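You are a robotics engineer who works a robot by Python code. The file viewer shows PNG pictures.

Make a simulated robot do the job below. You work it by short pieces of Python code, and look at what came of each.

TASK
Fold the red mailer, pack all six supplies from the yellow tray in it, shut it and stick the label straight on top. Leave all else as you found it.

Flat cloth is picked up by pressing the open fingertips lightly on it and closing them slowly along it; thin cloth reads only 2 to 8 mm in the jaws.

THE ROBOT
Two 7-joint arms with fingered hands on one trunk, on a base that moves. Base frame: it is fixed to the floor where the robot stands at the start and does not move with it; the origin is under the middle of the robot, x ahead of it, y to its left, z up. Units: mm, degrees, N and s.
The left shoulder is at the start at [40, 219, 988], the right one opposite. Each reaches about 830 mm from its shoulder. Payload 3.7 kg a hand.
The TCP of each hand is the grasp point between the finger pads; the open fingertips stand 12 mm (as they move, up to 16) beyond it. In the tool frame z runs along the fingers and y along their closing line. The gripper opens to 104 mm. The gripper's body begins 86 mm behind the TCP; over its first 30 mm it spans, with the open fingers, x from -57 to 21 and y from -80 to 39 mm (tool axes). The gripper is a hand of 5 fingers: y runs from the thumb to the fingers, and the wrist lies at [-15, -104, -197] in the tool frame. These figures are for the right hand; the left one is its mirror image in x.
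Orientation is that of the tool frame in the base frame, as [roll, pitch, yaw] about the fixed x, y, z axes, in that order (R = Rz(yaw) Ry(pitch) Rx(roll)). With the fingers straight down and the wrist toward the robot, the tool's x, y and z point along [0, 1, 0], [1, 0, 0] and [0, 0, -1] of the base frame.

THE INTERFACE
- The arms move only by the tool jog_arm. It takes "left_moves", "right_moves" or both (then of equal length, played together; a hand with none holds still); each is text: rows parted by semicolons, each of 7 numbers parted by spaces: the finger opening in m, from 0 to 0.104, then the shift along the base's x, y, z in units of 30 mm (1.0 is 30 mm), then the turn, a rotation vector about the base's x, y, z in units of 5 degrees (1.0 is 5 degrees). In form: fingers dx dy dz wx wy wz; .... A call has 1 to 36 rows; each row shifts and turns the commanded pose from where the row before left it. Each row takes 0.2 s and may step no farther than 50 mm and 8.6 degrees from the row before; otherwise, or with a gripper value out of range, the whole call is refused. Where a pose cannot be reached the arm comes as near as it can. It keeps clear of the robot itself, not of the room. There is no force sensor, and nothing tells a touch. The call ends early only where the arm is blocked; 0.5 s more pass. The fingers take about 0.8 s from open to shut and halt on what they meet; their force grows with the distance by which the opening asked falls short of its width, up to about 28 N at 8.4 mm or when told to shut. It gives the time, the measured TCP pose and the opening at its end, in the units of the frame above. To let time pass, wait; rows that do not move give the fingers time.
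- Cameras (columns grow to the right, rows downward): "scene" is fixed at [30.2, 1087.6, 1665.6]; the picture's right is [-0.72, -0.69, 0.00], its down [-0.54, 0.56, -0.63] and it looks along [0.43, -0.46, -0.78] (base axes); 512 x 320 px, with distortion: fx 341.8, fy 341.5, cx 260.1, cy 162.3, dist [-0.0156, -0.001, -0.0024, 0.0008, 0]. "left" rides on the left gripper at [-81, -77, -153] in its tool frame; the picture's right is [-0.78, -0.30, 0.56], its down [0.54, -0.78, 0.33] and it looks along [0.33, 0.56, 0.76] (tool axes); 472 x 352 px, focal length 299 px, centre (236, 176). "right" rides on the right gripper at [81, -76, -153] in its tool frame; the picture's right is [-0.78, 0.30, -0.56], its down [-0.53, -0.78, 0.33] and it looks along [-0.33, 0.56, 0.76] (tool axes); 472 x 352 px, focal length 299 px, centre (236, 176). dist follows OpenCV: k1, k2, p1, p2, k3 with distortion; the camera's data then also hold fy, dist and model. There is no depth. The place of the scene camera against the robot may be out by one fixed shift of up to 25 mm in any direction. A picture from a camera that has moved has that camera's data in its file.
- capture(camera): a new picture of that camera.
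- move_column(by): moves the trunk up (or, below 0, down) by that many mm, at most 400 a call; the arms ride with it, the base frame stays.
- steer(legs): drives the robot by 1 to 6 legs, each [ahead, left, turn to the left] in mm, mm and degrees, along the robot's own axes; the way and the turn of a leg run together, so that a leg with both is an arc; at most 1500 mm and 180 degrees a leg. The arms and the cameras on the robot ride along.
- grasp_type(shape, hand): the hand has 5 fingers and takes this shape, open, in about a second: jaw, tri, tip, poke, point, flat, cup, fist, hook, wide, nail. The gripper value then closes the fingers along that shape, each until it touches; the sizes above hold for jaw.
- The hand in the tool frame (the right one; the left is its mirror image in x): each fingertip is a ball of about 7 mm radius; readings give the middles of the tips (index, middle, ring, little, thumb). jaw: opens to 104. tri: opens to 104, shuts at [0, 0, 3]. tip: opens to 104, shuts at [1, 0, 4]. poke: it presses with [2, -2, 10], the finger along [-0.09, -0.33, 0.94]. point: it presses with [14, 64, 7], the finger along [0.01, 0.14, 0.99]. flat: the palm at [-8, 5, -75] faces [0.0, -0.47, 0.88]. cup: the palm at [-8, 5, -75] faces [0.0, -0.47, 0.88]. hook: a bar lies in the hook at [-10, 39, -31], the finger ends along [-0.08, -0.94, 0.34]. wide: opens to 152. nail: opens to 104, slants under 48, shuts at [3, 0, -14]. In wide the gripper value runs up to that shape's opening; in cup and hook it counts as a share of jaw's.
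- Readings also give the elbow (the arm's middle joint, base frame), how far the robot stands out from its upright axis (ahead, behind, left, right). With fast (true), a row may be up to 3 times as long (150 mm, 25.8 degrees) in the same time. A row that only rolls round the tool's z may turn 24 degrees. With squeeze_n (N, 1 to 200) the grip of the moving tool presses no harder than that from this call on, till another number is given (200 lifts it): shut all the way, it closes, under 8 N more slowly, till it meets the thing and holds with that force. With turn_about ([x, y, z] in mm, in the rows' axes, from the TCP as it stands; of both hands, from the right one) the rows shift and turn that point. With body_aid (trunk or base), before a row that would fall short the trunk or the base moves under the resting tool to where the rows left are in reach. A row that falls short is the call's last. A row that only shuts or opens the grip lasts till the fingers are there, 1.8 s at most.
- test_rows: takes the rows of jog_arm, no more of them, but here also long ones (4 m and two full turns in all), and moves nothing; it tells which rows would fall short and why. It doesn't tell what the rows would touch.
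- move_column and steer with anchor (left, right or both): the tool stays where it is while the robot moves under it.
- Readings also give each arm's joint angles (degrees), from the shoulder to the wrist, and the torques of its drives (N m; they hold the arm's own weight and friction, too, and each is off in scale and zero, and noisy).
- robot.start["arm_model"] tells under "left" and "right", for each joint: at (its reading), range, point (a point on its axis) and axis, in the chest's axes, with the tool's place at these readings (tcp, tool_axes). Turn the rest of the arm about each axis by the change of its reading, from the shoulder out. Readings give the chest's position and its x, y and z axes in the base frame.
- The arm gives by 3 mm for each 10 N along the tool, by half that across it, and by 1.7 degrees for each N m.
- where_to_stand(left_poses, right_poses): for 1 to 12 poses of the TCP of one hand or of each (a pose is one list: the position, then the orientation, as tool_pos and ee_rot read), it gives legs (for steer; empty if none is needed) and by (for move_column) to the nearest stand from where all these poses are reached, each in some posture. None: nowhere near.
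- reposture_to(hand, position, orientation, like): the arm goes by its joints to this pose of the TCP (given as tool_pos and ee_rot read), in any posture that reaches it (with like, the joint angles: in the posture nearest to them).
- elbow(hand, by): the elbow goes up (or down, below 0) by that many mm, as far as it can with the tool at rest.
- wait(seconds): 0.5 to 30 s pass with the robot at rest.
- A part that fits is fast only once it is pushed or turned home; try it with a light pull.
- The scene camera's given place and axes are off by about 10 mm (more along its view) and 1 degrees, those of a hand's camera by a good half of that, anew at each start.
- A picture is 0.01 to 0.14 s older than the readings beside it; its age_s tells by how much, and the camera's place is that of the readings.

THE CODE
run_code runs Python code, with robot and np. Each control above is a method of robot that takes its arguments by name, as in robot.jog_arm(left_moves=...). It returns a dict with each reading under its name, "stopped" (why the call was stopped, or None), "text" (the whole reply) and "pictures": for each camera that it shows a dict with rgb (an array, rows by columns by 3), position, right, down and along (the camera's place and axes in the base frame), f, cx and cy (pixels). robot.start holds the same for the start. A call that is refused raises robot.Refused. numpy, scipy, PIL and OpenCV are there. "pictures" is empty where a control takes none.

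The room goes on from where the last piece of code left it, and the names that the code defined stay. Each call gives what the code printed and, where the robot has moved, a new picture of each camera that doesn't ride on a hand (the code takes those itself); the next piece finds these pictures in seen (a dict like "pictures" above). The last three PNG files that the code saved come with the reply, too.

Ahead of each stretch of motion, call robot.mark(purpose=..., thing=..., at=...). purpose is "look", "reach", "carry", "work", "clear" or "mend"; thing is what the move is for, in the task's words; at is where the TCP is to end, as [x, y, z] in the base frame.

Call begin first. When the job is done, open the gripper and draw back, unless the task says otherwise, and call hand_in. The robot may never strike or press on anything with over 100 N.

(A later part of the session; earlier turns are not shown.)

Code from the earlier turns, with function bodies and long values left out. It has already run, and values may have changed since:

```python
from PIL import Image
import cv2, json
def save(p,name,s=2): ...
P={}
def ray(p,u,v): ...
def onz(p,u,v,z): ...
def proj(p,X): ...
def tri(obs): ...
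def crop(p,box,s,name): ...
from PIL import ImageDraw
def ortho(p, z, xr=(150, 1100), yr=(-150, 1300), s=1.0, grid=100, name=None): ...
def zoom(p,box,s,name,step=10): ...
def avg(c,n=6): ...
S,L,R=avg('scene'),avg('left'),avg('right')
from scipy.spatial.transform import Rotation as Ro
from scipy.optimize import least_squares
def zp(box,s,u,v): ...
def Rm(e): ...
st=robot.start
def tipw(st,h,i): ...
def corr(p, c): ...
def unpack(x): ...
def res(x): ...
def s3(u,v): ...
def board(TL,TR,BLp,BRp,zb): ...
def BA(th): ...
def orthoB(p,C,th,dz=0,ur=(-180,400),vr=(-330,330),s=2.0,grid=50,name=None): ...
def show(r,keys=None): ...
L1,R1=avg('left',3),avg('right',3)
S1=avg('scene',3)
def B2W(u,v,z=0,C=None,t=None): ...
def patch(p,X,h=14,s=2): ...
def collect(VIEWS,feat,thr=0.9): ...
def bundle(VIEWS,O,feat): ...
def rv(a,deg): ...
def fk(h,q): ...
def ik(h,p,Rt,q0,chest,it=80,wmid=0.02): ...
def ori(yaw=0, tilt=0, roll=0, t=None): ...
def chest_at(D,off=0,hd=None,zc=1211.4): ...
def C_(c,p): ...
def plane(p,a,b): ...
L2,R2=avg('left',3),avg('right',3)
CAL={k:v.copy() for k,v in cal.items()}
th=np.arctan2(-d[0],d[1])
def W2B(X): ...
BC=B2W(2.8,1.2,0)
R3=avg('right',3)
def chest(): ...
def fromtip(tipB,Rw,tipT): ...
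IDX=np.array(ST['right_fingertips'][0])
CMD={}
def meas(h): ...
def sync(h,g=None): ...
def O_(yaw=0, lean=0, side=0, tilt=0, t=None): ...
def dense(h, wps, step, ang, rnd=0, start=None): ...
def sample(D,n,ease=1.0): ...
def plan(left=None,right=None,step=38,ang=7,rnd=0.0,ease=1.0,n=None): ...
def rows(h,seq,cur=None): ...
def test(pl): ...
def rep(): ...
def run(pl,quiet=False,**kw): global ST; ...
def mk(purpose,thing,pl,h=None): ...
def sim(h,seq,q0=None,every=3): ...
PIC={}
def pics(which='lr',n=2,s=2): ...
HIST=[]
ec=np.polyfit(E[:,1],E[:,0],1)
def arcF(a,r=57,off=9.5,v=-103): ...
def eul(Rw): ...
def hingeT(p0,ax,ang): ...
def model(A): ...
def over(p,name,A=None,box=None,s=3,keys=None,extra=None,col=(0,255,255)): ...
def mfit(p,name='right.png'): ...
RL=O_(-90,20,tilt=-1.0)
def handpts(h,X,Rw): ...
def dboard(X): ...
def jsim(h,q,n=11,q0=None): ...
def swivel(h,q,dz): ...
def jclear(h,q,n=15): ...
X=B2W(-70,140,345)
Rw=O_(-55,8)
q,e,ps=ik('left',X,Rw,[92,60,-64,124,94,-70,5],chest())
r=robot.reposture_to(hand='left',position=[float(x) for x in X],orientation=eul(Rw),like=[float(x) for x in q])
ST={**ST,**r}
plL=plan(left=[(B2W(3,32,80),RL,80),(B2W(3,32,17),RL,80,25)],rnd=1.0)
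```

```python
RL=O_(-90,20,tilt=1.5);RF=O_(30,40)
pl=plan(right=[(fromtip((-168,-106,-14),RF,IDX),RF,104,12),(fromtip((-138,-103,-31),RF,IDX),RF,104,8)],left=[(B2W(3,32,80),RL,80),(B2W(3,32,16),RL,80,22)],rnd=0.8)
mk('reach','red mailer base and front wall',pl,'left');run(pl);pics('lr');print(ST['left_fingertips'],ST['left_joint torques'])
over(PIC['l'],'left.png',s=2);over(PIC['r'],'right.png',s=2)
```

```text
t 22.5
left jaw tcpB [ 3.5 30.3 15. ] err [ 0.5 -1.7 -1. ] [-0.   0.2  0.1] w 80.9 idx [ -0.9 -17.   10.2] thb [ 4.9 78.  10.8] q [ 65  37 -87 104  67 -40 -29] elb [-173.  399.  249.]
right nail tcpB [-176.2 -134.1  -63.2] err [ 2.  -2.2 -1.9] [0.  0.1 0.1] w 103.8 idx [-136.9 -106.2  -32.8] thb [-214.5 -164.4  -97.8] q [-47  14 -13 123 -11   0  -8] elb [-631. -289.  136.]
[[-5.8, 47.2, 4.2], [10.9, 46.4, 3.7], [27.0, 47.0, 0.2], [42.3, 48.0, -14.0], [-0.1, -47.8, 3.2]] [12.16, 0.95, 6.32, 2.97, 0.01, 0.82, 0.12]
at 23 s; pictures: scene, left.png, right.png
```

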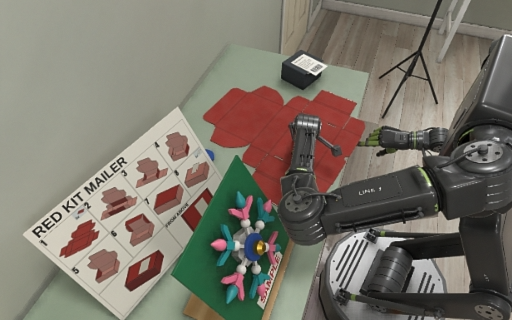

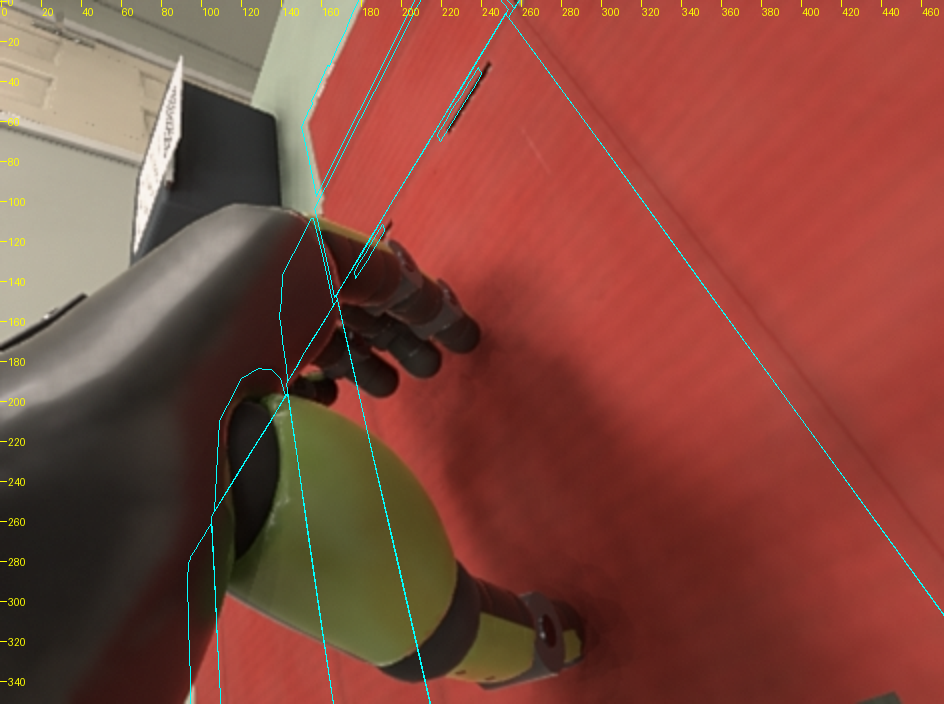

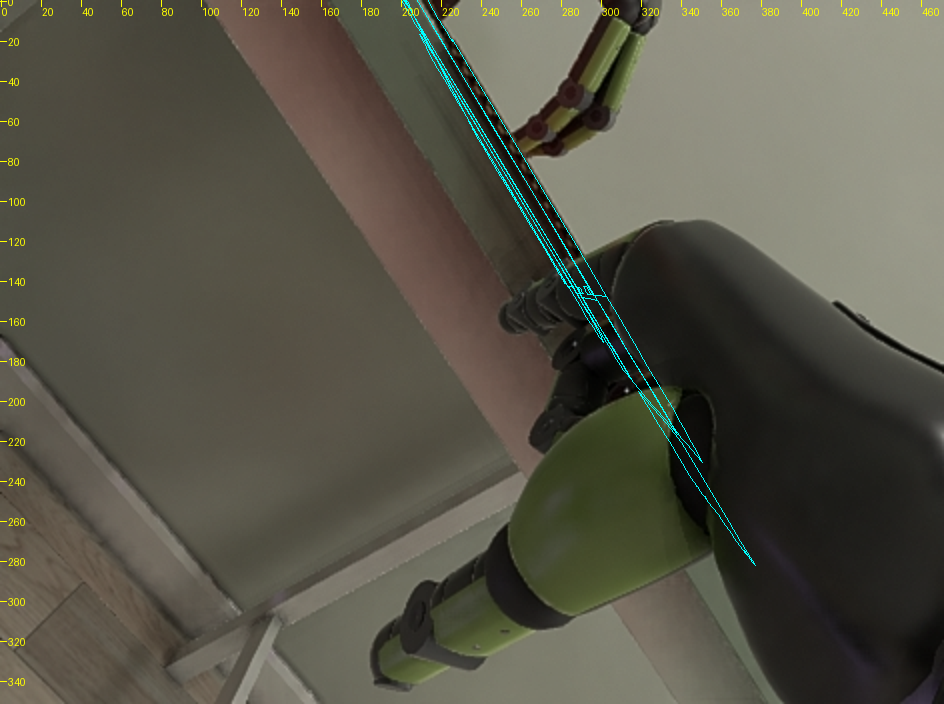

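```python
def force(h,tau0,tau1=None):
    q=ST[h+'_joint angles'];x,Rr,ps,ax=fk(h,q);c,A=chest();J=np.cross(ax,x-ps)/1000
    d=np.array(ST[h+'_joint torques'] if tau1 is None else tau1)-np.array(tau0)
    return (A@np.linalg.lstsq(J,-d,rcond=None)[0])@BA(th)
tau0=ST['left_joint torques']
pl=plan(left=[(B2W(3,32,10),RL,80,4)]);mk('work','hold red mailer base down',pl);run(pl)
print(ST['left_fingertips'],ST['left_joint torques'],force('left',tau0).round(1));pics('l')
```

```text
t 23.3
left jaw tcpB [ 3.7 29.4 13.4] err [ 0.7 -2.6  3.4] [0.1 0.1 0.2] w 80.8 idx [ -0.5 -16.8   8.5] thb [ 4.9 77.1  9.3] q [ 65  37 -88 103  66 -40 -29] elb [-176.  401.  251.]
right nail tcpB [-176.7 -134.   -62.9] err [ 1.5 -2.1 -1.6] [-0.1  0.1 -0. ] w 103.8 idx [-137.4 -106.1  -32.5] thb [-215.  -164.3  -97.5] q [-47  14 -13 123 -11   0  -8] elb [-631. -289.  136.]
[[-5.7, 46.1, 4.3], [10.9, 46.4, 3.7], [27.0, 47.0, 0.2], [42.3, 48.0, -14.0], [-0.1, -47.8, 3.2]] [10.25, 0.71, 4.75, 1.79, -0.13, 0.34, 0.15] [-2.1  2.   6.2]
at 23 s; pictures: scene, left.png
```

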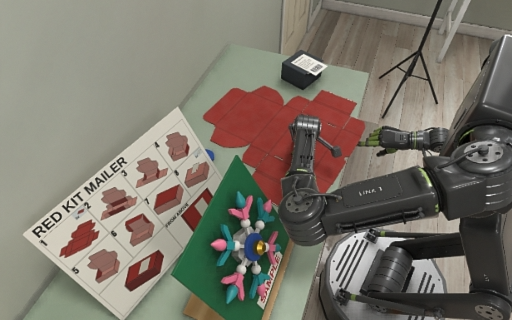

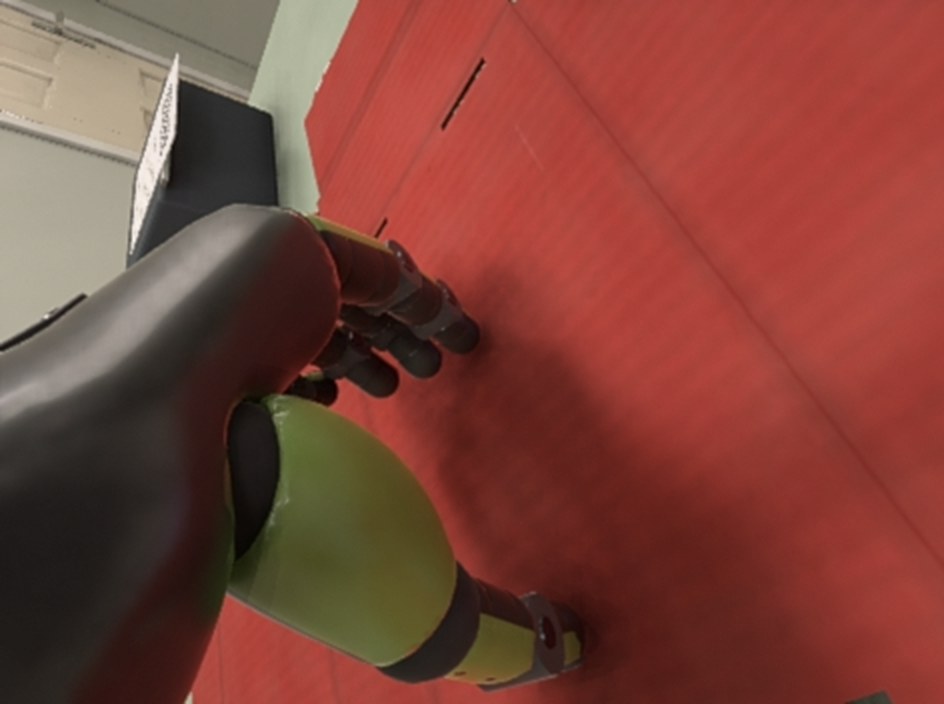

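```python
BC[2]=853.5
def leanF(a): return 40 if a<75 else 40-(a-75)*.25
wp=[(fromtip((-137,-101,-12),RF,IDX),RF,104,10)]+[(fromtip(arcF(a,55,9.5,-100),O_(30,leanF(a)),IDX),O_(30,leanF(a)),104,11) for a in range(10,111,5)]
pl=plan(right=wp);test(pl)
mk('work','fold up red mailer front wall',pl);tauR=ST['right_joint torques'];run(pl);pics('lrs')
ANG={'F':110};over(PIC['l'],'left.png',s=2);over(PIC['r'],'right.png',s=2)
```

```text
TEST 13 every row is in reach
right fingertips at the last pose, as now bent (base frame): [[396.0, 309.0, 909.0], [337.0, 258.0, 925.0], [340.0, 243.0, 936.0], [342.0, 232.0, 943.0], [321.0, 235.0, 856.0]]
t 26.4
left jaw tcpB [ 4.4 28.7 12.6] err [ 1.4 -3.3  4.1] [-0.2 -0.1  0. ] w 79.2 idx [ -1.1 -18.5   7.9] thb [ 5.4 76.5  7.8] q [ 65  37 -87 103  67 -40 -29] elb [-176.  401.  249.]
right nail tcpB [-111.8 -129.4   32. ] err [-0.9 -0.5  0.9] [ 0.  -0.4  0.3] w 103.8 idx [-66.4 -97.7  58.2] thb [-154.5 -159.9    3.2] q [-28  21 -16 141   0 -42  -5] elb [-538. -321.   84.]
at 26 s; pictures: scene, scene.png, left.png, right.png
```

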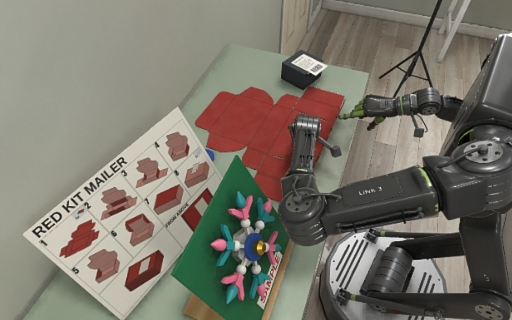

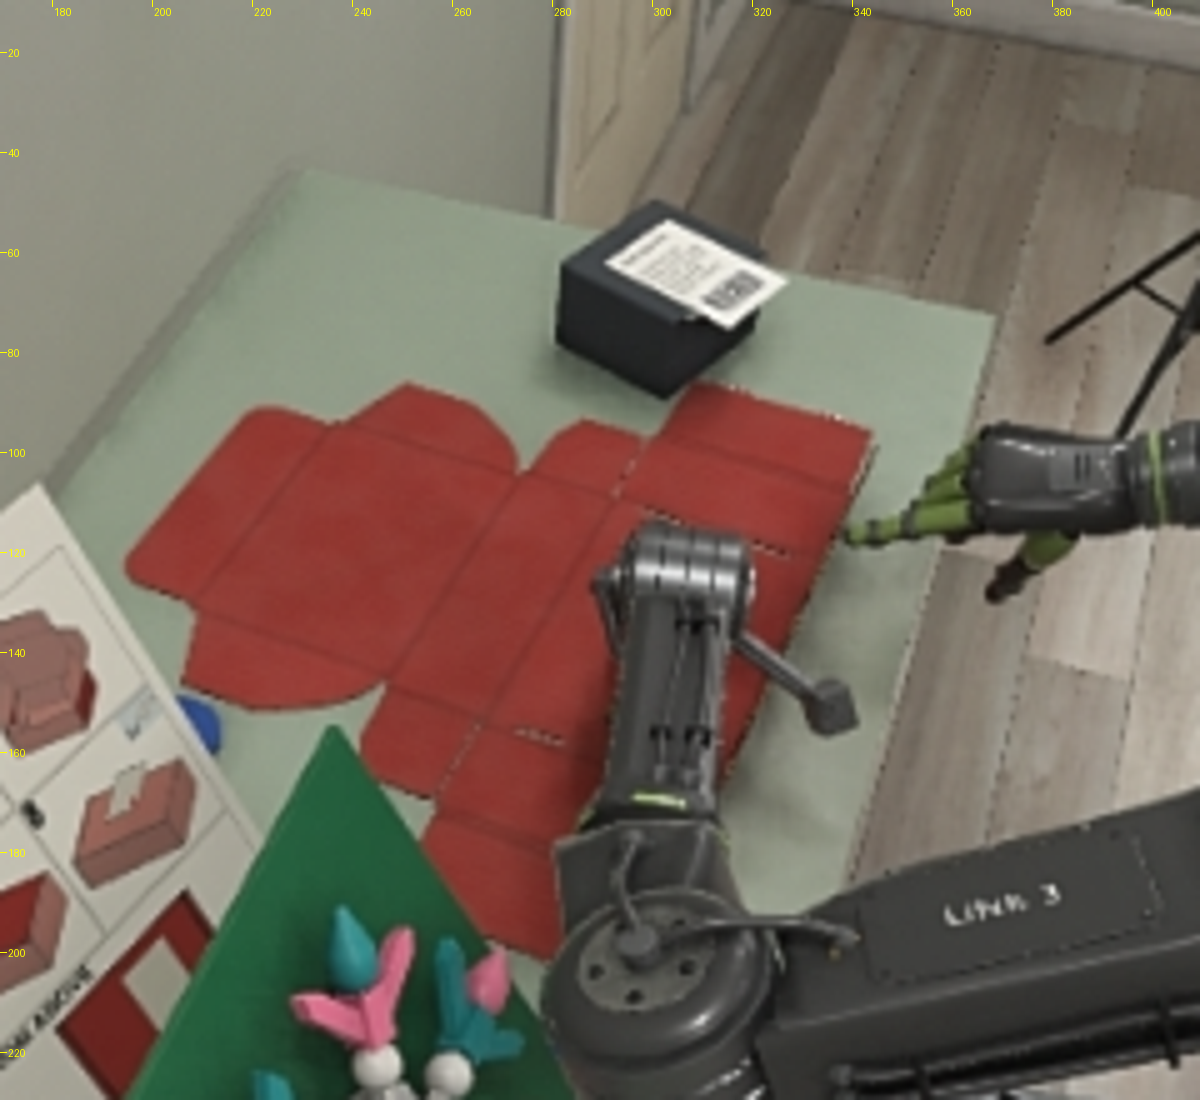

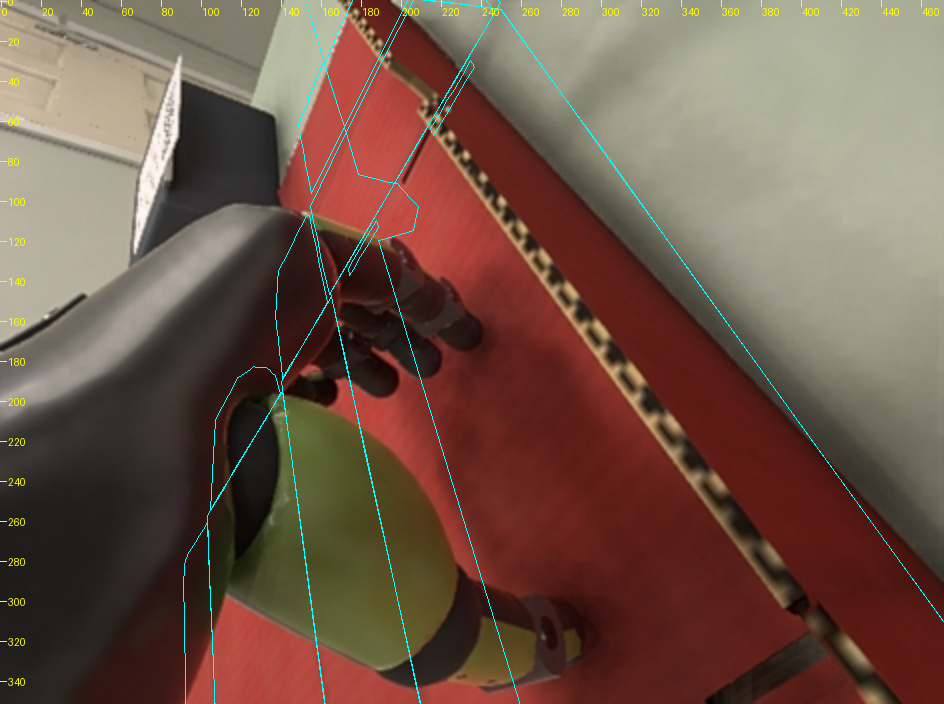

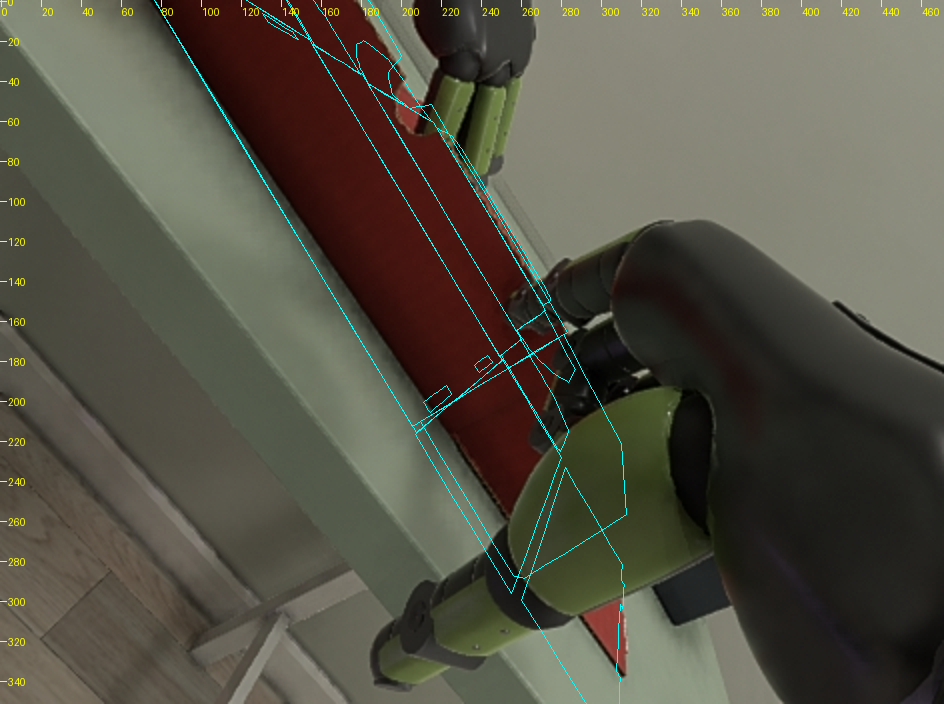

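```python
def raw(c,p):
    # undo the correction that was applied
    c_=CAL_used[id(p)] if False else None
def uncorr(q,c):
    B=np.array([q['right'],q['down'],q['along']]).T;A=B@Ro.from_rotvec(np.radians(c[3:])).as_matrix().T
    p=dict(q);p['position']=q['position']-A@c[:3];p['right'],p['down'],p['along']=A.T;return p
HRAW=[(c.upper(),uncorr(p,CAL[c.upper()])) for c,p in HIST]
print([(i,c,p['st']['clock']) for i,(c,p) in enumerate(HRAW)])
def redmask(p):
    im=p['rgb'].astype(np.float32);return (im[...,0]-im[...,1])/(im[...,0]+im[...,1]+1)
# outer boundary samples of the flat blank (top face), with outward normals
from scipy.ndimage import map_coordinates
def flat_samples():
    M=model({});S_=[];polys=[v[:,:2] for k,v in M.items() if not k.startswith('sl')]
    for sg in(1,-1): polys.append(np.array([(-76,189*sg),(76,189*sg),(76,195*sg),(-76,195*sg)]))
    ins=lambda x:any(cv2.pointPolygonTest(p.astype(np.float32),(float(x[0]),float(x[1])),False)>=0 for p in polys)
    for k,v in M.items():
        if k.startswith('sl'): continue
        v=v[:,:2]
        for a,b in zip(v,np.roll(v,-1,0)):
            Ln=np.linalg.norm(b-a)
            if Ln<22: continue
            n=np.array([(b-a)[1],-(b-a)[0]])/Ln
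            for t in np.arange(6,Ln-5,8):
                x=a+(b-a)*t/Ln
                for sg in(1,-1):
                    if ins(x-sg*n*1) and not any(ins(x+sg*n*d) for d in(1,5,9)): S_.append((*x,*(sg*n),k))
    return S_
FS=flat_samples();print(len(FS))
def edgeobs(q,C,t,skip=(),rng=7):
    rm=redmask(q);im=q['rgb'].astype(np.float32);H,W=rm.shape;out=[];A=BA(t)
    for u,v,nu,nv,k in FS:
        if k in skip: continue
        d=np.arange(-rng,rng+.01,.25);X=np.stack([u+d*nu,v+d*nv,0*d],1)@A.T+C
        if ((X-q['position'])@q['along']).min()<30: continue
        uv=proj(q,X)
        if uv.min()<1 or uv[:,0].max()>W-2 or uv[:,1].max()>H-2: continue
        f=map_coordinates(im[...,1],uv.T[::-1],order=1);r_=map_coordinates(rm,uv.T[::-1],order=1)
        if r_[:4].mean()<0.28 or r_[-4:].mean()>0.05 or f[-4:].mean()<f[:4].mean()+25: continue
        lv=(f[:4].mean()+f[-4:].mean())/2;i=np.where((f[:-1]<lv)&(f[1:]>=lv))[0]
        if len(i)!=1: continue
        i=i[0];w=(lv-f[i])/(f[i+1]-f[i]);px=uv[i]+(uv[i+1]-uv[i])*w
        facing=((q['position']-X[len(d)//2])@(A@np.array([nu,nv,0])))>0
        out.append((u,v,nu,nv,-3. if facing else 0.,px))
    return out
def edgeres(q,C,t,obs,sc=1.):
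    if not obs: return np.zeros(0)
    a=np.array([o[:5] for o in obs]);px=np.array([o[5] for o in obs]);A=BA(t)
    X=np.stack([a[:,0]*sc,a[:,1]*sc,a[:,4]],1)@A.T+C;T=np.stack([-a[:,3],a[:,2],0*a[:,0]],1)@A.T
    p0=proj(q,X);d=proj(q,X+T)-p0;d/=np.linalg.norm(d,axis=1)[:,None];e=px-p0
    return e[:,0]*d[:,1]-e[:,1]*d[:,0]
VW=[('L',L),('L',L1),('L',L2),('R',R),('R',R1),('R',R2),('R',R3),('S',S1),('S',S),HRAW[1],HRAW[2]]
C0_,t0_=BC.copy(),th;calx={k:v.copy() for k,v in CAL.items()};sc=1
for it in range(3):
    OBS=[edgeobs(corr(p,calx[c]),C0_,t0_,rng=9 if c=='S' or it==0 else 6) for c,p in VW]
    def un(x): return dict(L=x[0:6],S=x[6:12],R=x[12:18]),np.array([x[18],x[19],x[20]]),x[21],x[22],x[23:].reshape(-1,6)
    def res(x):
        cal,C,t,sc,pe=un(x);r=[]
        for i,(c,p) in enumerate(VW):
            r+=list(edgeres(corr(p,cal[c]+pe[i]),C,t,OBS[i],sc)/0.8);r+=list(pe[i,:3]/(0.01 if c=='S' else 0.6))+list(pe[i,3:]/(0.001 if c=='S' else 0.08))
        for c in 'LSR': r+=list(cal[c][:3]/(15 if c=='S' else 5))+list(cal[c][3:]/(0.8 if c=='S' else 0.5))
        r.append((C[2]-853.3)/0.6)
        # close view: slot centres in the hover picture
        q=corr(HRAW[2][1],cal['L']+pe[10]);r+=list((proj(q,C+BA(t)@np.array([-40.5*sc,-111.5*sc,-1]))-(234.3,48.3))/0.7)
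        for v_ in[(315,145),(850,464)]: pass
        a=proj(q,C+BA(t)@np.array([-76.5*sc,-50,0]));b=proj(q,C+BA(t)@np.array([-76.5*sc,50,0]));d=(b-a)/np.linalg.norm(b-a)
        for px in[(315,77),(448,248)]: r.append(((px[0]-a[0])*d[1]-(px[1]-a[1])*d[0])/1.5)
        return np.array(r)
    x0=np.r_[calx['L'],calx['S'],calx['R'],C0_,t0_,sc,np.zeros(6*len(VW))]
    s3_=least_squares(res,x0,loss='soft_l1',x_scale='jac');calx,C0_,t0_,sc,pe=un(s3_.x)
    print([len(o) for o in OBS],round(s3_.cost,1),C0_.round(1),np.degrees(t0_).round(2),round(sc,4),{k:v.round(2) for k,v in calx.items()})
over(corr(HRAW[2][1],calx['L']),'left.png',A={},s=2)
```

```text
[(0, 'R', 14.1), (1, 'L', 19.0), (2, 'L', 22.5), (3, 'R', 22.5), (4, 'L', 23.3), (5, 'L', 26.4), (6, 'R', 26.4), (7, 'S', 26.4)]
198
[19, 127, 24, 41, 70, 114, 114, 167, 149, 107, 0] 71.2 [438.6 421.6 853.3] 11.17 0.9998 {'L': array([-4.69,  2.42, 10.37, -0.11,  0.55,  0.54]), 'S': array([  7.31, -10.69, -16.23,  -0.11,   0.21,  -0.03]), 'R': array([-1.07,  5.26, -4.85, -0.16,  0.12, -0.27])}
[31, 132, 29, 44, 71, 118, 118, 181, 162, 133, 12] 68.1 [438.5 421.6 853.3] 11.19 0.9995 {'L': array([-4.54,  2.58, 10.08, -0.09,  0.53,  0.56]), 'S': array([ 7.950e+00, -1.093e+01, -1.614e+01, -1.000e-01,  1.900e-01,
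       -1.000e-02]), 'R': array([-0.85,  5.35, -4.89, -0.16,  0.1 , -0.27])}
[30, 132, 29, 44, 71, 118, 118, 180, 162, 134, 12] 68.1 [438.6 421.7 853.3] 11.18 0.9995 {'L': array([-4.4 ,  2.8 , 10.14, -0.06,  0.51,  0.54]), 'S': array([ 7.800e+00, -1.107e+01, -1.619e+01, -1.100e-01,  2.000e-01,
       -1.000e-02]), 'R': array([-0.89,  5.27, -4.87, -0.16,  0.1 , -0.27])}
at 26 s; pictures: left.png
```

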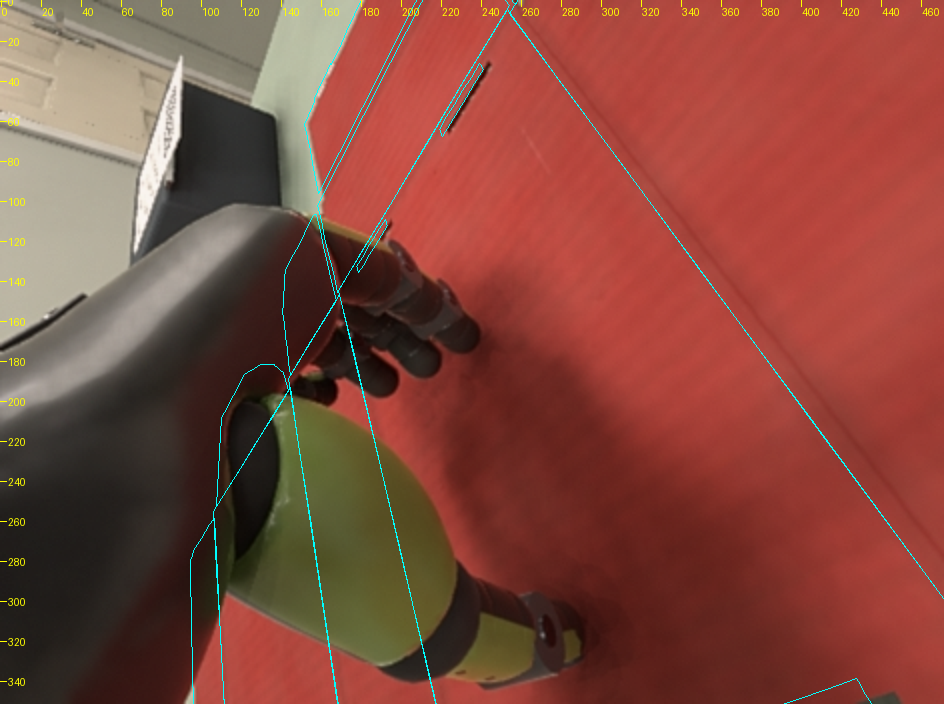

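```python
def tipover(p,st_,h,box,s):
    im=Image.fromarray(p['rgb']).crop(box);im=im.resize((im.width*s,im.height*s),Image.BICUBIC);im=im.point(lambda x:int(255*(x/255)**0.6));d=ImageDraw.Draw(im)
    for i in range(5):
        X=tipw(st_,h,i);uv=(proj(p,X)+.5-box[:2])*s;r_=7*p['f']/((X-p['position'])@p['along'])*s
        d.ellipse([uv[0]-r_,uv[1]-r_,uv[0]+r_,uv[1]+r_],outline=(0,255,255))
    return im
a=tipover(corr(L,calx['L']),st,'left',(160,125,250,205),7);b=tipover(corr(HRAW[2][1],calx['L']),HRAW[2][1]['st'],'left',(160,135,250,215),7)
c=tipover(corr(R,calx['R']),st,'right',(230,120,320,200),7);d=tipover(corr(R,calx['R']),st,'right',(170,272,260,352),7)
e=tipover(corr(HRAW[2][1],calx['L']),HRAW[2][1]['st'],'left',(220,272,310,352),7);f=tipover(corr(L1,calx['L']),{**st,'left_tool_pos':[336.4,484.8,1194.7],'left_ee_rot':[-179.8,0.1,90.0]},'left',(220,272,310,352),7)
im=Image.new('RGB',(630*3,560*2))
for i,x in enumerate([a,b,c,f,e,d]): im.paste(x,(630*(i%3),560*(i//3)))
im.save('tips.png')
```

```text
at 26 s; pictures: tips.png
```

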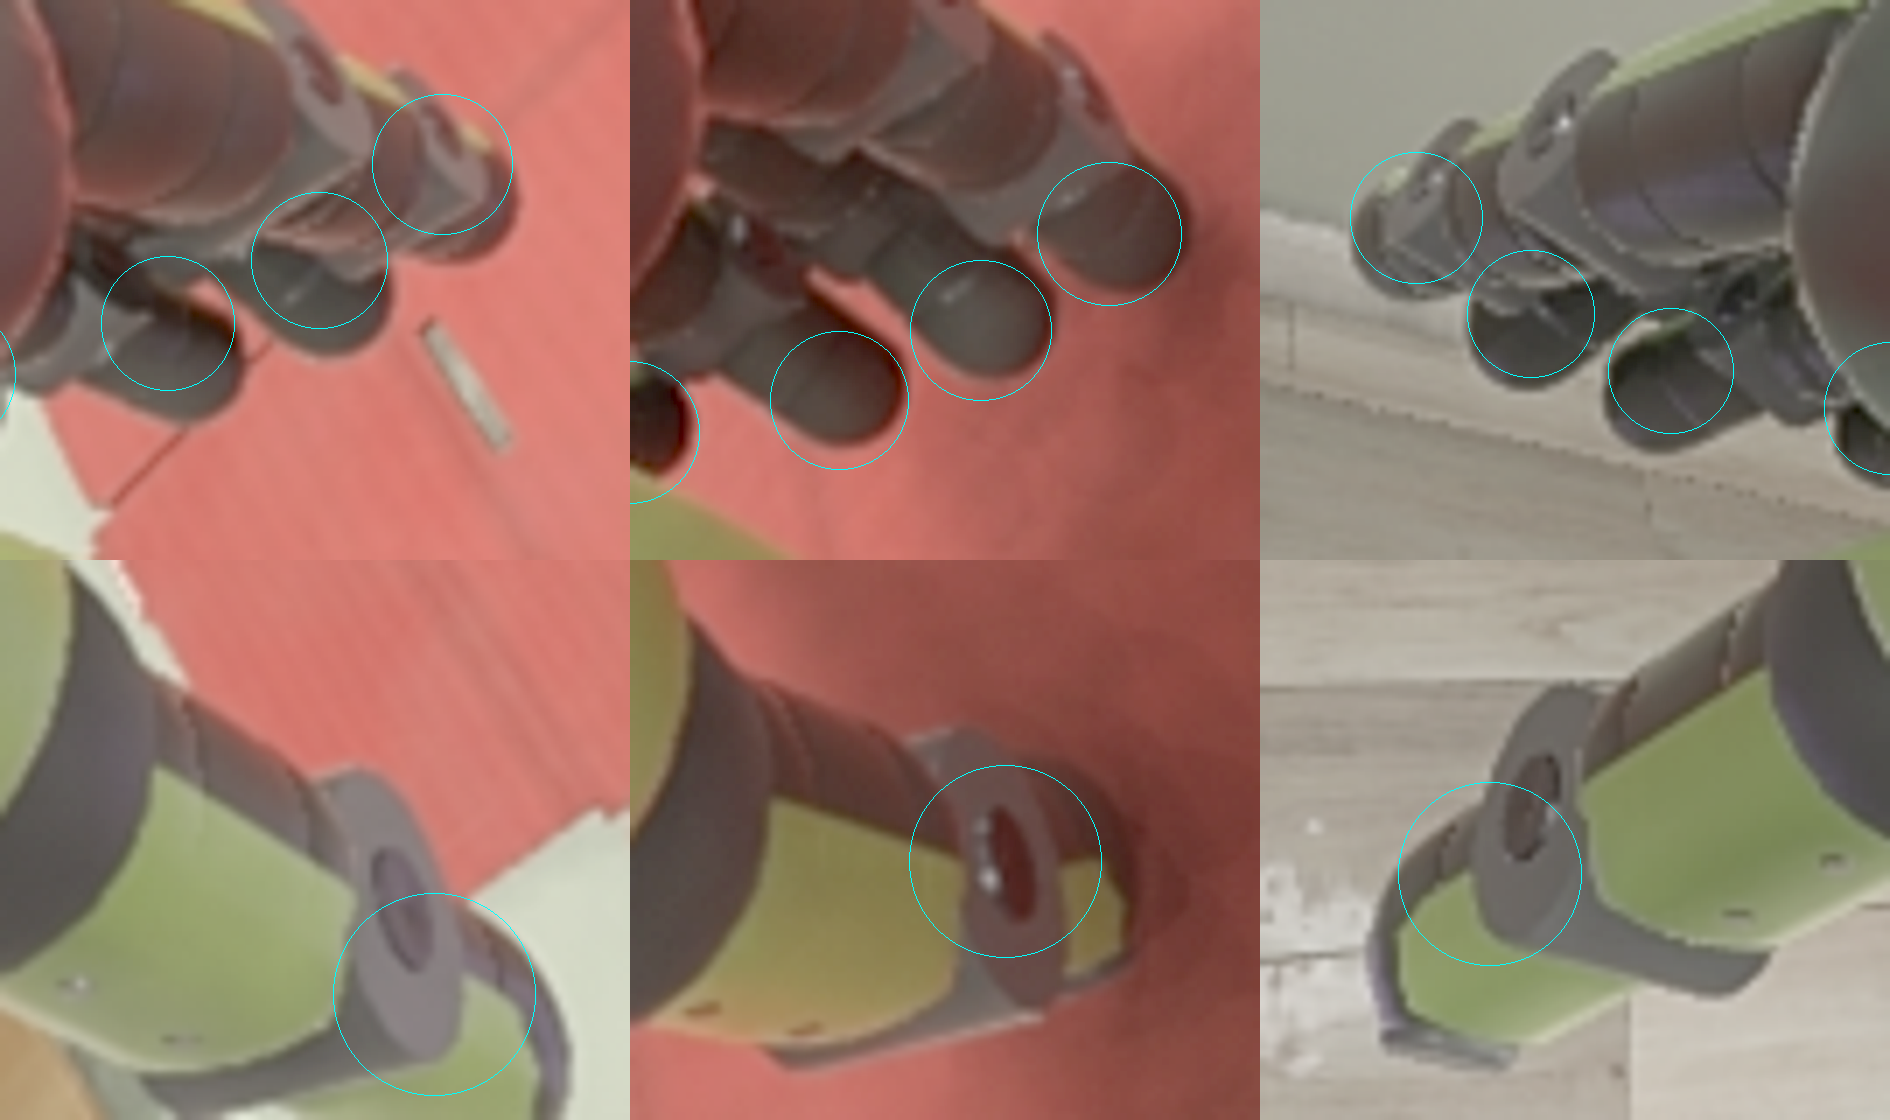

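```python
MOUNT={}
for h,p in(('left',P['left']),('right',P['right'])):
    Rt=Rm(st[h+'_ee_rot']);A=np.array([p['right'],p['down'],p['along']]).T
    MOUNT[h]=(Rt.T@(p['position']-st[h+'_tool_pos']),Rt.T@A);print(h,MOUNT[h][0].round(1))
def tcp_from(p,h):
    A=np.array([p['right'],p['down'],p['along']]).T;Rt=A@MOUNT[h][1].T;return p['position']-Rt@MOUNT[h][0],Rt
for c,p in HRAW:
    if c!='S':
        h='left' if c=='L' else 'right';print(c,p['st']['clock'],((tcp_from(p,h)[0]-p['st'][h+'_tool_pos'])@BA(th)).round(1))
TIPS=[('L',L,'left',i,zp((160,125),7,*uv)) for i,uv in enumerate([(452,197),(330,293),(183,361)])]+[('R',R,'right',i,zp((230,120),7,*uv)) for i,uv in enumerate([(153,235),(268,330),(403,392)])]
for it in range(2):
    OBS=[edgeobs(corr(p,calx[c]),C0_,t0_,rng=9 if c=='S' else 6) for c,p in VW]
    def res2(x):
        cal=un(x)[0];return np.r_[res(x),np.concatenate([(proj(corr(p,cal[c]),tipw(st,h,i))-uv)/0.5 for c,p,h,i,uv in TIPS])]
    s3_=least_squares(res2,s3_.x,loss='soft_l1',x_scale='jac');calx,C0_,t0_,sc,pe=un(s3_.x)
    print([len(o) for o in OBS],round(s3_.cost,1),C0_.round(1),np.degrees(t0_).round(2),round(sc,4),{k:v.round(2) for k,v in calx.items()})
print(pe.round(2),res2(s3_.x)[-17:].round(1))
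```

```text
left [ -79.9  -80.5 -152. ]
right [  81.2  -76.8 -152.4]
R 14.1 [-0.1  0.2 -0.1]
L 19.0 [-0.6 -3.2  1.1]
L 22.5 [-2.9 -4.2  0.7]
R 22.5 [-2.6  0.9  1.8]
L 23.3 [-2.  -2.5 -0.5]
L 26.4 [-3.  -1.8 -1.1]
R 26.4 [-1.1  1.3 -0.4]
[30, 132, 29, 44, 71, 118, 118, 180, 162, 134, 12] 80.6 [440.6 421.2 853.6] 11.15 0.9997 {'L': array([-5.76, -0.8 , 10.79, -0.16,  0.55,  0.64]), 'S': array([  6.18, -12.62, -15.53,  -0.11,   0.22,   0.02]), 'R': array([-0.66,  3.13, -4.3 , -0.22,  0.2 , -0.28])}
[44, 130, 29, 43, 71, 118, 117, 180, 162, 130, 14] 79.6 [440.6 421.2 853.6] 11.15 0.9999 {'L': array([-5.72, -0.68, 10.59, -0.13,  0.54,  0.64]), 'S': array([  6.22, -12.61, -15.69,  -0.11,   0.22,   0.02]), 'R': array([-0.75,  3.11, -4.41, -0.23,  0.22, -0.28])}
[[-0.12 -0.34  0.26  0.03 -0.01 -0.03]
 [ 0.87  0.97 -0.21 -0.06  0.03 -0.04]
 [ 0.17  0.17 -0.2   0.    0.05  0.02]
 [ 0.   -0.02  0.05 -0.01  0.01  0.02]
 [ 0.15  0.9  -0.14 -0.12  0.01 -0.04]
 [ 0.05  0.02  0.11  0.01  0.01  0.  ]
 [ 0.06 -0.02 -0.05  0.03  0.01  0.03]
 [ 0.    0.   -0.   -0.    0.    0.  ]
 [-0.   -0.    0.    0.   -0.   -0.  ]
 [-0.17  0.66  0.01 -0.1  -0.02  0.03]
 [-0.77  2.83  0.38 -0.02 -0.03  0.01]] [ 0.4  0.2  1.7  0.3  0.8  0.6 -0.2  0.3 -0.4 -1.2 -1.8 -0.5  0.1 -0.6
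  0.1  0.9 -1.2]
at 26 s; pictures: none, as the robot has not moved
```

```python
CAL={k:v.copy() for k,v in calx.items()};BC=C0_.copy();th=t0_;BC0,th0=BC.copy(),th
EDGE=np.array([B2W(np.polyval(ec,v),v,-3) for v in(-460,600)])
for c,k in(('l',5),('r',6),('s',7)): PIC[c]=corr(HRAW[k][1],CAL[c.upper()])
def fitpts(obs,free=('u','v','t'),A=None,apply=True):
    # obs: (pic,(panel,vertex) or xyz,(px,py))
    global BC,th,ANG
    A=dict(ANG if A is None else A)
    def un(x):
        d=dict(zip(free,x));A2={**A,**{k:v for k,v in d.items() if k not in('u','v','t','z')}}
        return B2W(d.get('u',0),d.get('v',0),d.get('z',0)),th+np.radians(d.get('t',0)),A2
    def res(x):
        C,t,A2=un(x);M=model(A2);r=[]
        for p,k,uv in obs:
            X=M[k[0]][k[1]] if isinstance(k[0],str) else np.array(k,float)
            r+=list(proj(p,C+BA(t)@X)-uv)
        return np.array(r)
    s=least_squares(res,[0. if k in('u','v','t','z') else A.get(k,0.) for k in free],loss='soft_l1')
    print({k:round(v,1) for k,v in zip(free,s.x)},'res',res(s.x).round(1))
    if apply: BC,th,ANG=un(s.x);print('pose',BC.round(1),round(np.degrees(th),2))
def fitedges(p,skip):
    global BC,th
    for it in range(3):
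        ob=edgeobs(p,BC,th,skip,rng=8)
        s=least_squares(lambda x:edgeres(p,B2W(x[0],x[1]),th+np.radians(x[2]),ob),[0,0,0],loss='soft_l1');BC=B2W(s.x[0],s.x[1]);th+=np.radians(s.x[2])
    print(len(ob),'rms',np.sqrt(np.mean(s.fun**2)).round(2),'pose',BC.round(1),round(np.degrees(th),2))
zs=lambda u,v:zp((170,10),5,u,v)
q=PIC['s']
fitpts([(q,(269,-168.5,0),zs(407,382)),(q,(269,168.5,0),zs(181,683)),(q,(71,-264.5,0),zs(693,382)),(q,(40.5,111.5,0),zs(541,738)),(q,(150,110,0),zs(385,683)),(q,(150,-110,0),zs(521,473))])
fitedges(q,('F','eFL','eFR'));rep()
ANG={'F':85}
over(PIC['s'],'scene.png',box=(180,60,380,220),s=6);over(PIC['l'],'left.png',s=2);over(PIC['r'],'right.png',s=2,keys=['F','eFR','eFL'])
```

```text
{'u': np.float64(17.7), 'v': np.float64(-4.3), 't': np.float64(7.5)} res [-0.   0.5  0.2  0.2  0.3 -0.1 -0.3 -0.3  0.1 -0.5 -0.3  0.4]
pose [458.8 420.4 853.6] 18.64
119 rms 0.24 pose [460.  419.2 853.6] 18.75
left jaw tcpB [-8.  34.4 12.5] err [ 1.  -3.5  4.1] [-0.2 -0.1  0. ] w 79.2 idx [-19.9 -11.6   7.8] thb [-0.7 81.8  7.8] q [ 65  37 -87 103  67 -40 -29] elb [-136.  428.  249.]
right nail tcpB [-144.5 -106.6   31.9] err [-0.9 -0.4  0.9] [-0.  -0.4  0.3] w 103.8 idx [-95.2 -81.2  58.2] thb [-190.9 -131.     3.2] q [-28  21 -16 141   0 -42  -5] elb [-593. -239.   84.]
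at 26 s; pictures: scene.png, left.png, right.png
```

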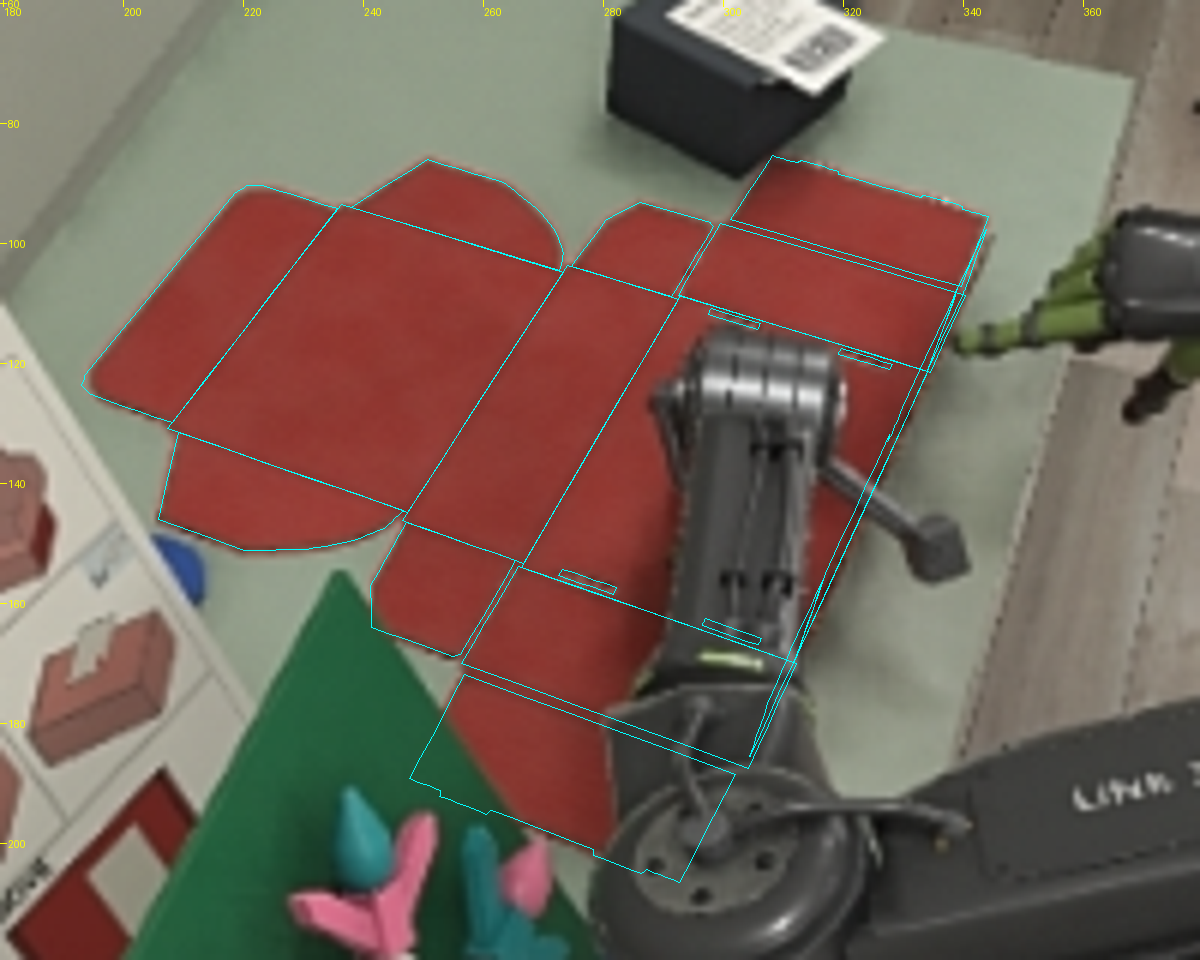

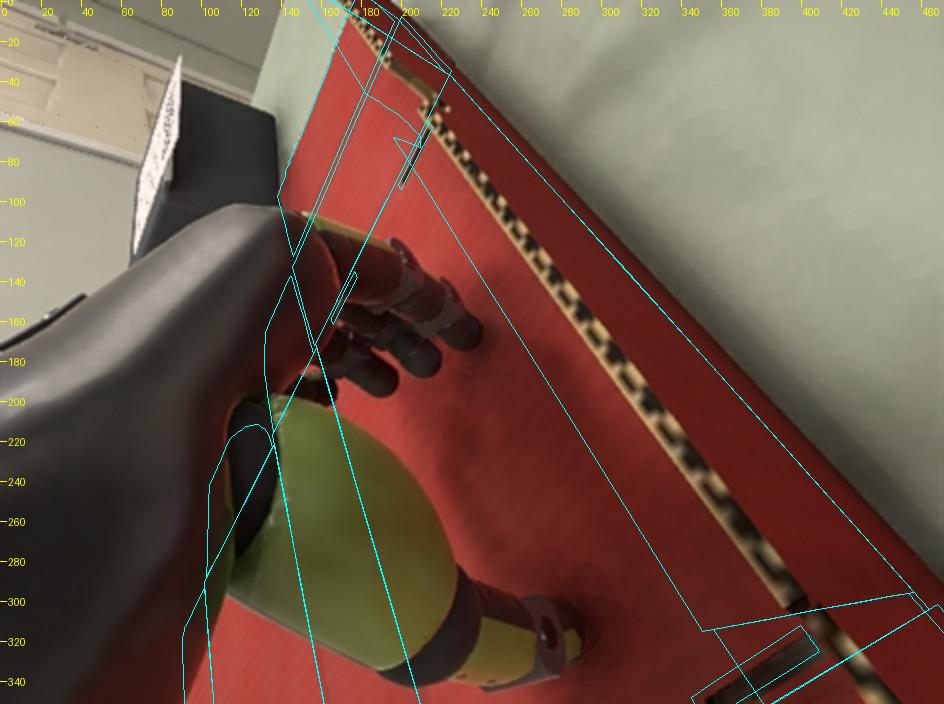

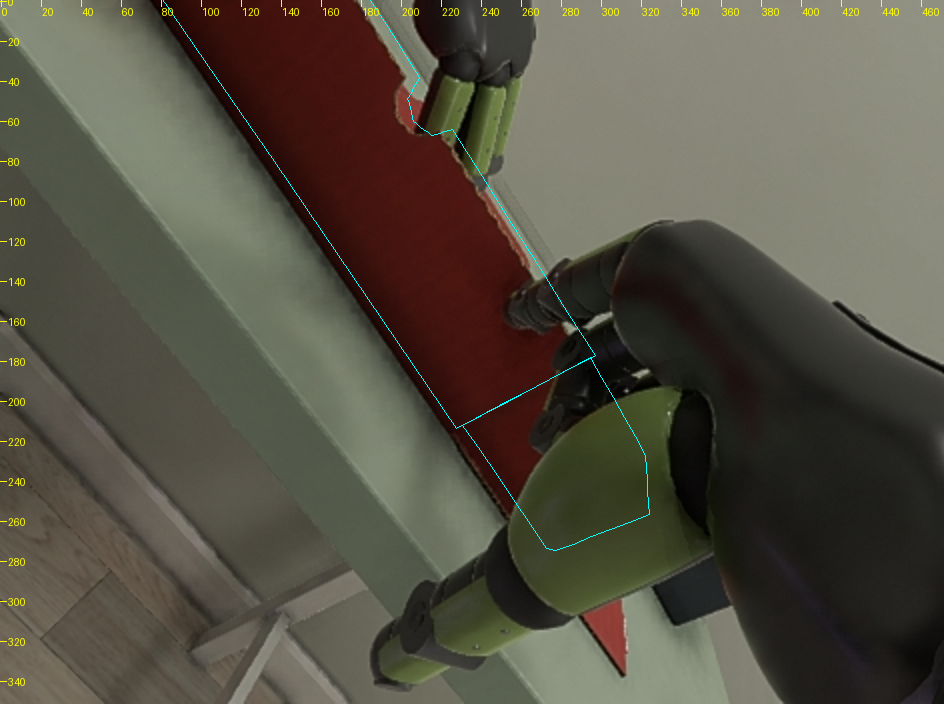

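```python
LT=np.array(ST['left_fingertips']);p0,Rr0,_=CMD['left'];mid=p0+Rr0@((LT[0]+LT[4])/2);print(W2B(mid))
RL2=O_(-90,5,tilt=1.0,t=th0);tgt=mid.copy();tgt[2]=BC[2]-1.5;XL=tgt-RL2@((LT[0]+LT[4])/2)
RF2=O_(30,38,t=th0)
pl=plan(left=[(XL,RL2,80,3)],right=[(fromtip(arcF(60,55,10,-70),RF2,IDX),RF2,104,14),(fromtip(arcF(48,55,10,-28),RF2,IDX),RF2,104,14)],rnd=0.6);test(pl)
mk('mend','red mailer front wall',pl,'right');run(pl);pics('lrs');print(ST['left_fingertips'],force('left',tau0).round(1))
ANG={'F':60};over(PIC['l'],'left.png',s=2,keys=['F','eFR','eFL','slL1','slR1']);over(PIC['r'],'right.png',s=2,keys=['F','eFR','eFL']);over(PIC['s'],'scene.png',box=(180,60,380,220),s=5)
```

```text
[-11.26258591  38.61350316   3.70812083]
TEST 6 every row is in reach
left fingertips at the last pose, as now bent (base frame): [[443.0, 405.0, 852.0], [460.0, 408.0, 854.0], [476.0, 410.0, 859.0], [489.0, 414.0, 874.0], [431.0, 499.0, 852.0]]
right fingertips at the last pose, as now bent (base frame): [[355.0, 356.0, 891.0], [294.0, 302.0, 897.0], [296.0, 287.0, 907.0], [298.0, 276.0, 914.0], [287.0, 280.0, 825.0]]
t 28.3
left jaw tcpB [-6.4 35.7 10.8] err [ 1.5 -2.1  8.4] [-0.  -0.3  0.2] w 75.6 idx [-17.4  -5.7   7.9] thb [ 0.9 81.5  7.1] q [ 68  33 -87  91  90 -48 -40] elb [-124.  402.  256.]
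right nail tcpB [-166.8  -50.1    6.5] err [-1.4  1.1  1.3] [ 0.1 -0.1  0. ] w 95.3 idx [-124.4  -28.1   33. ] thb [-209.9  -74.8  -26.9] q [-38   9 -22 134 -15 -24 -10] elb [-642. -165.  103.]
[[-5.8, 42.4, 3.2], [10.6, 46.1, 3.7], [27.0, 47.0, 0.2], [42.3, 48.0, -14.0], [0.9, -46.4, 3.0]] [-3.   4.9 15.5]
at 29 s; pictures: scene, left.png, right.png, scene.png
```

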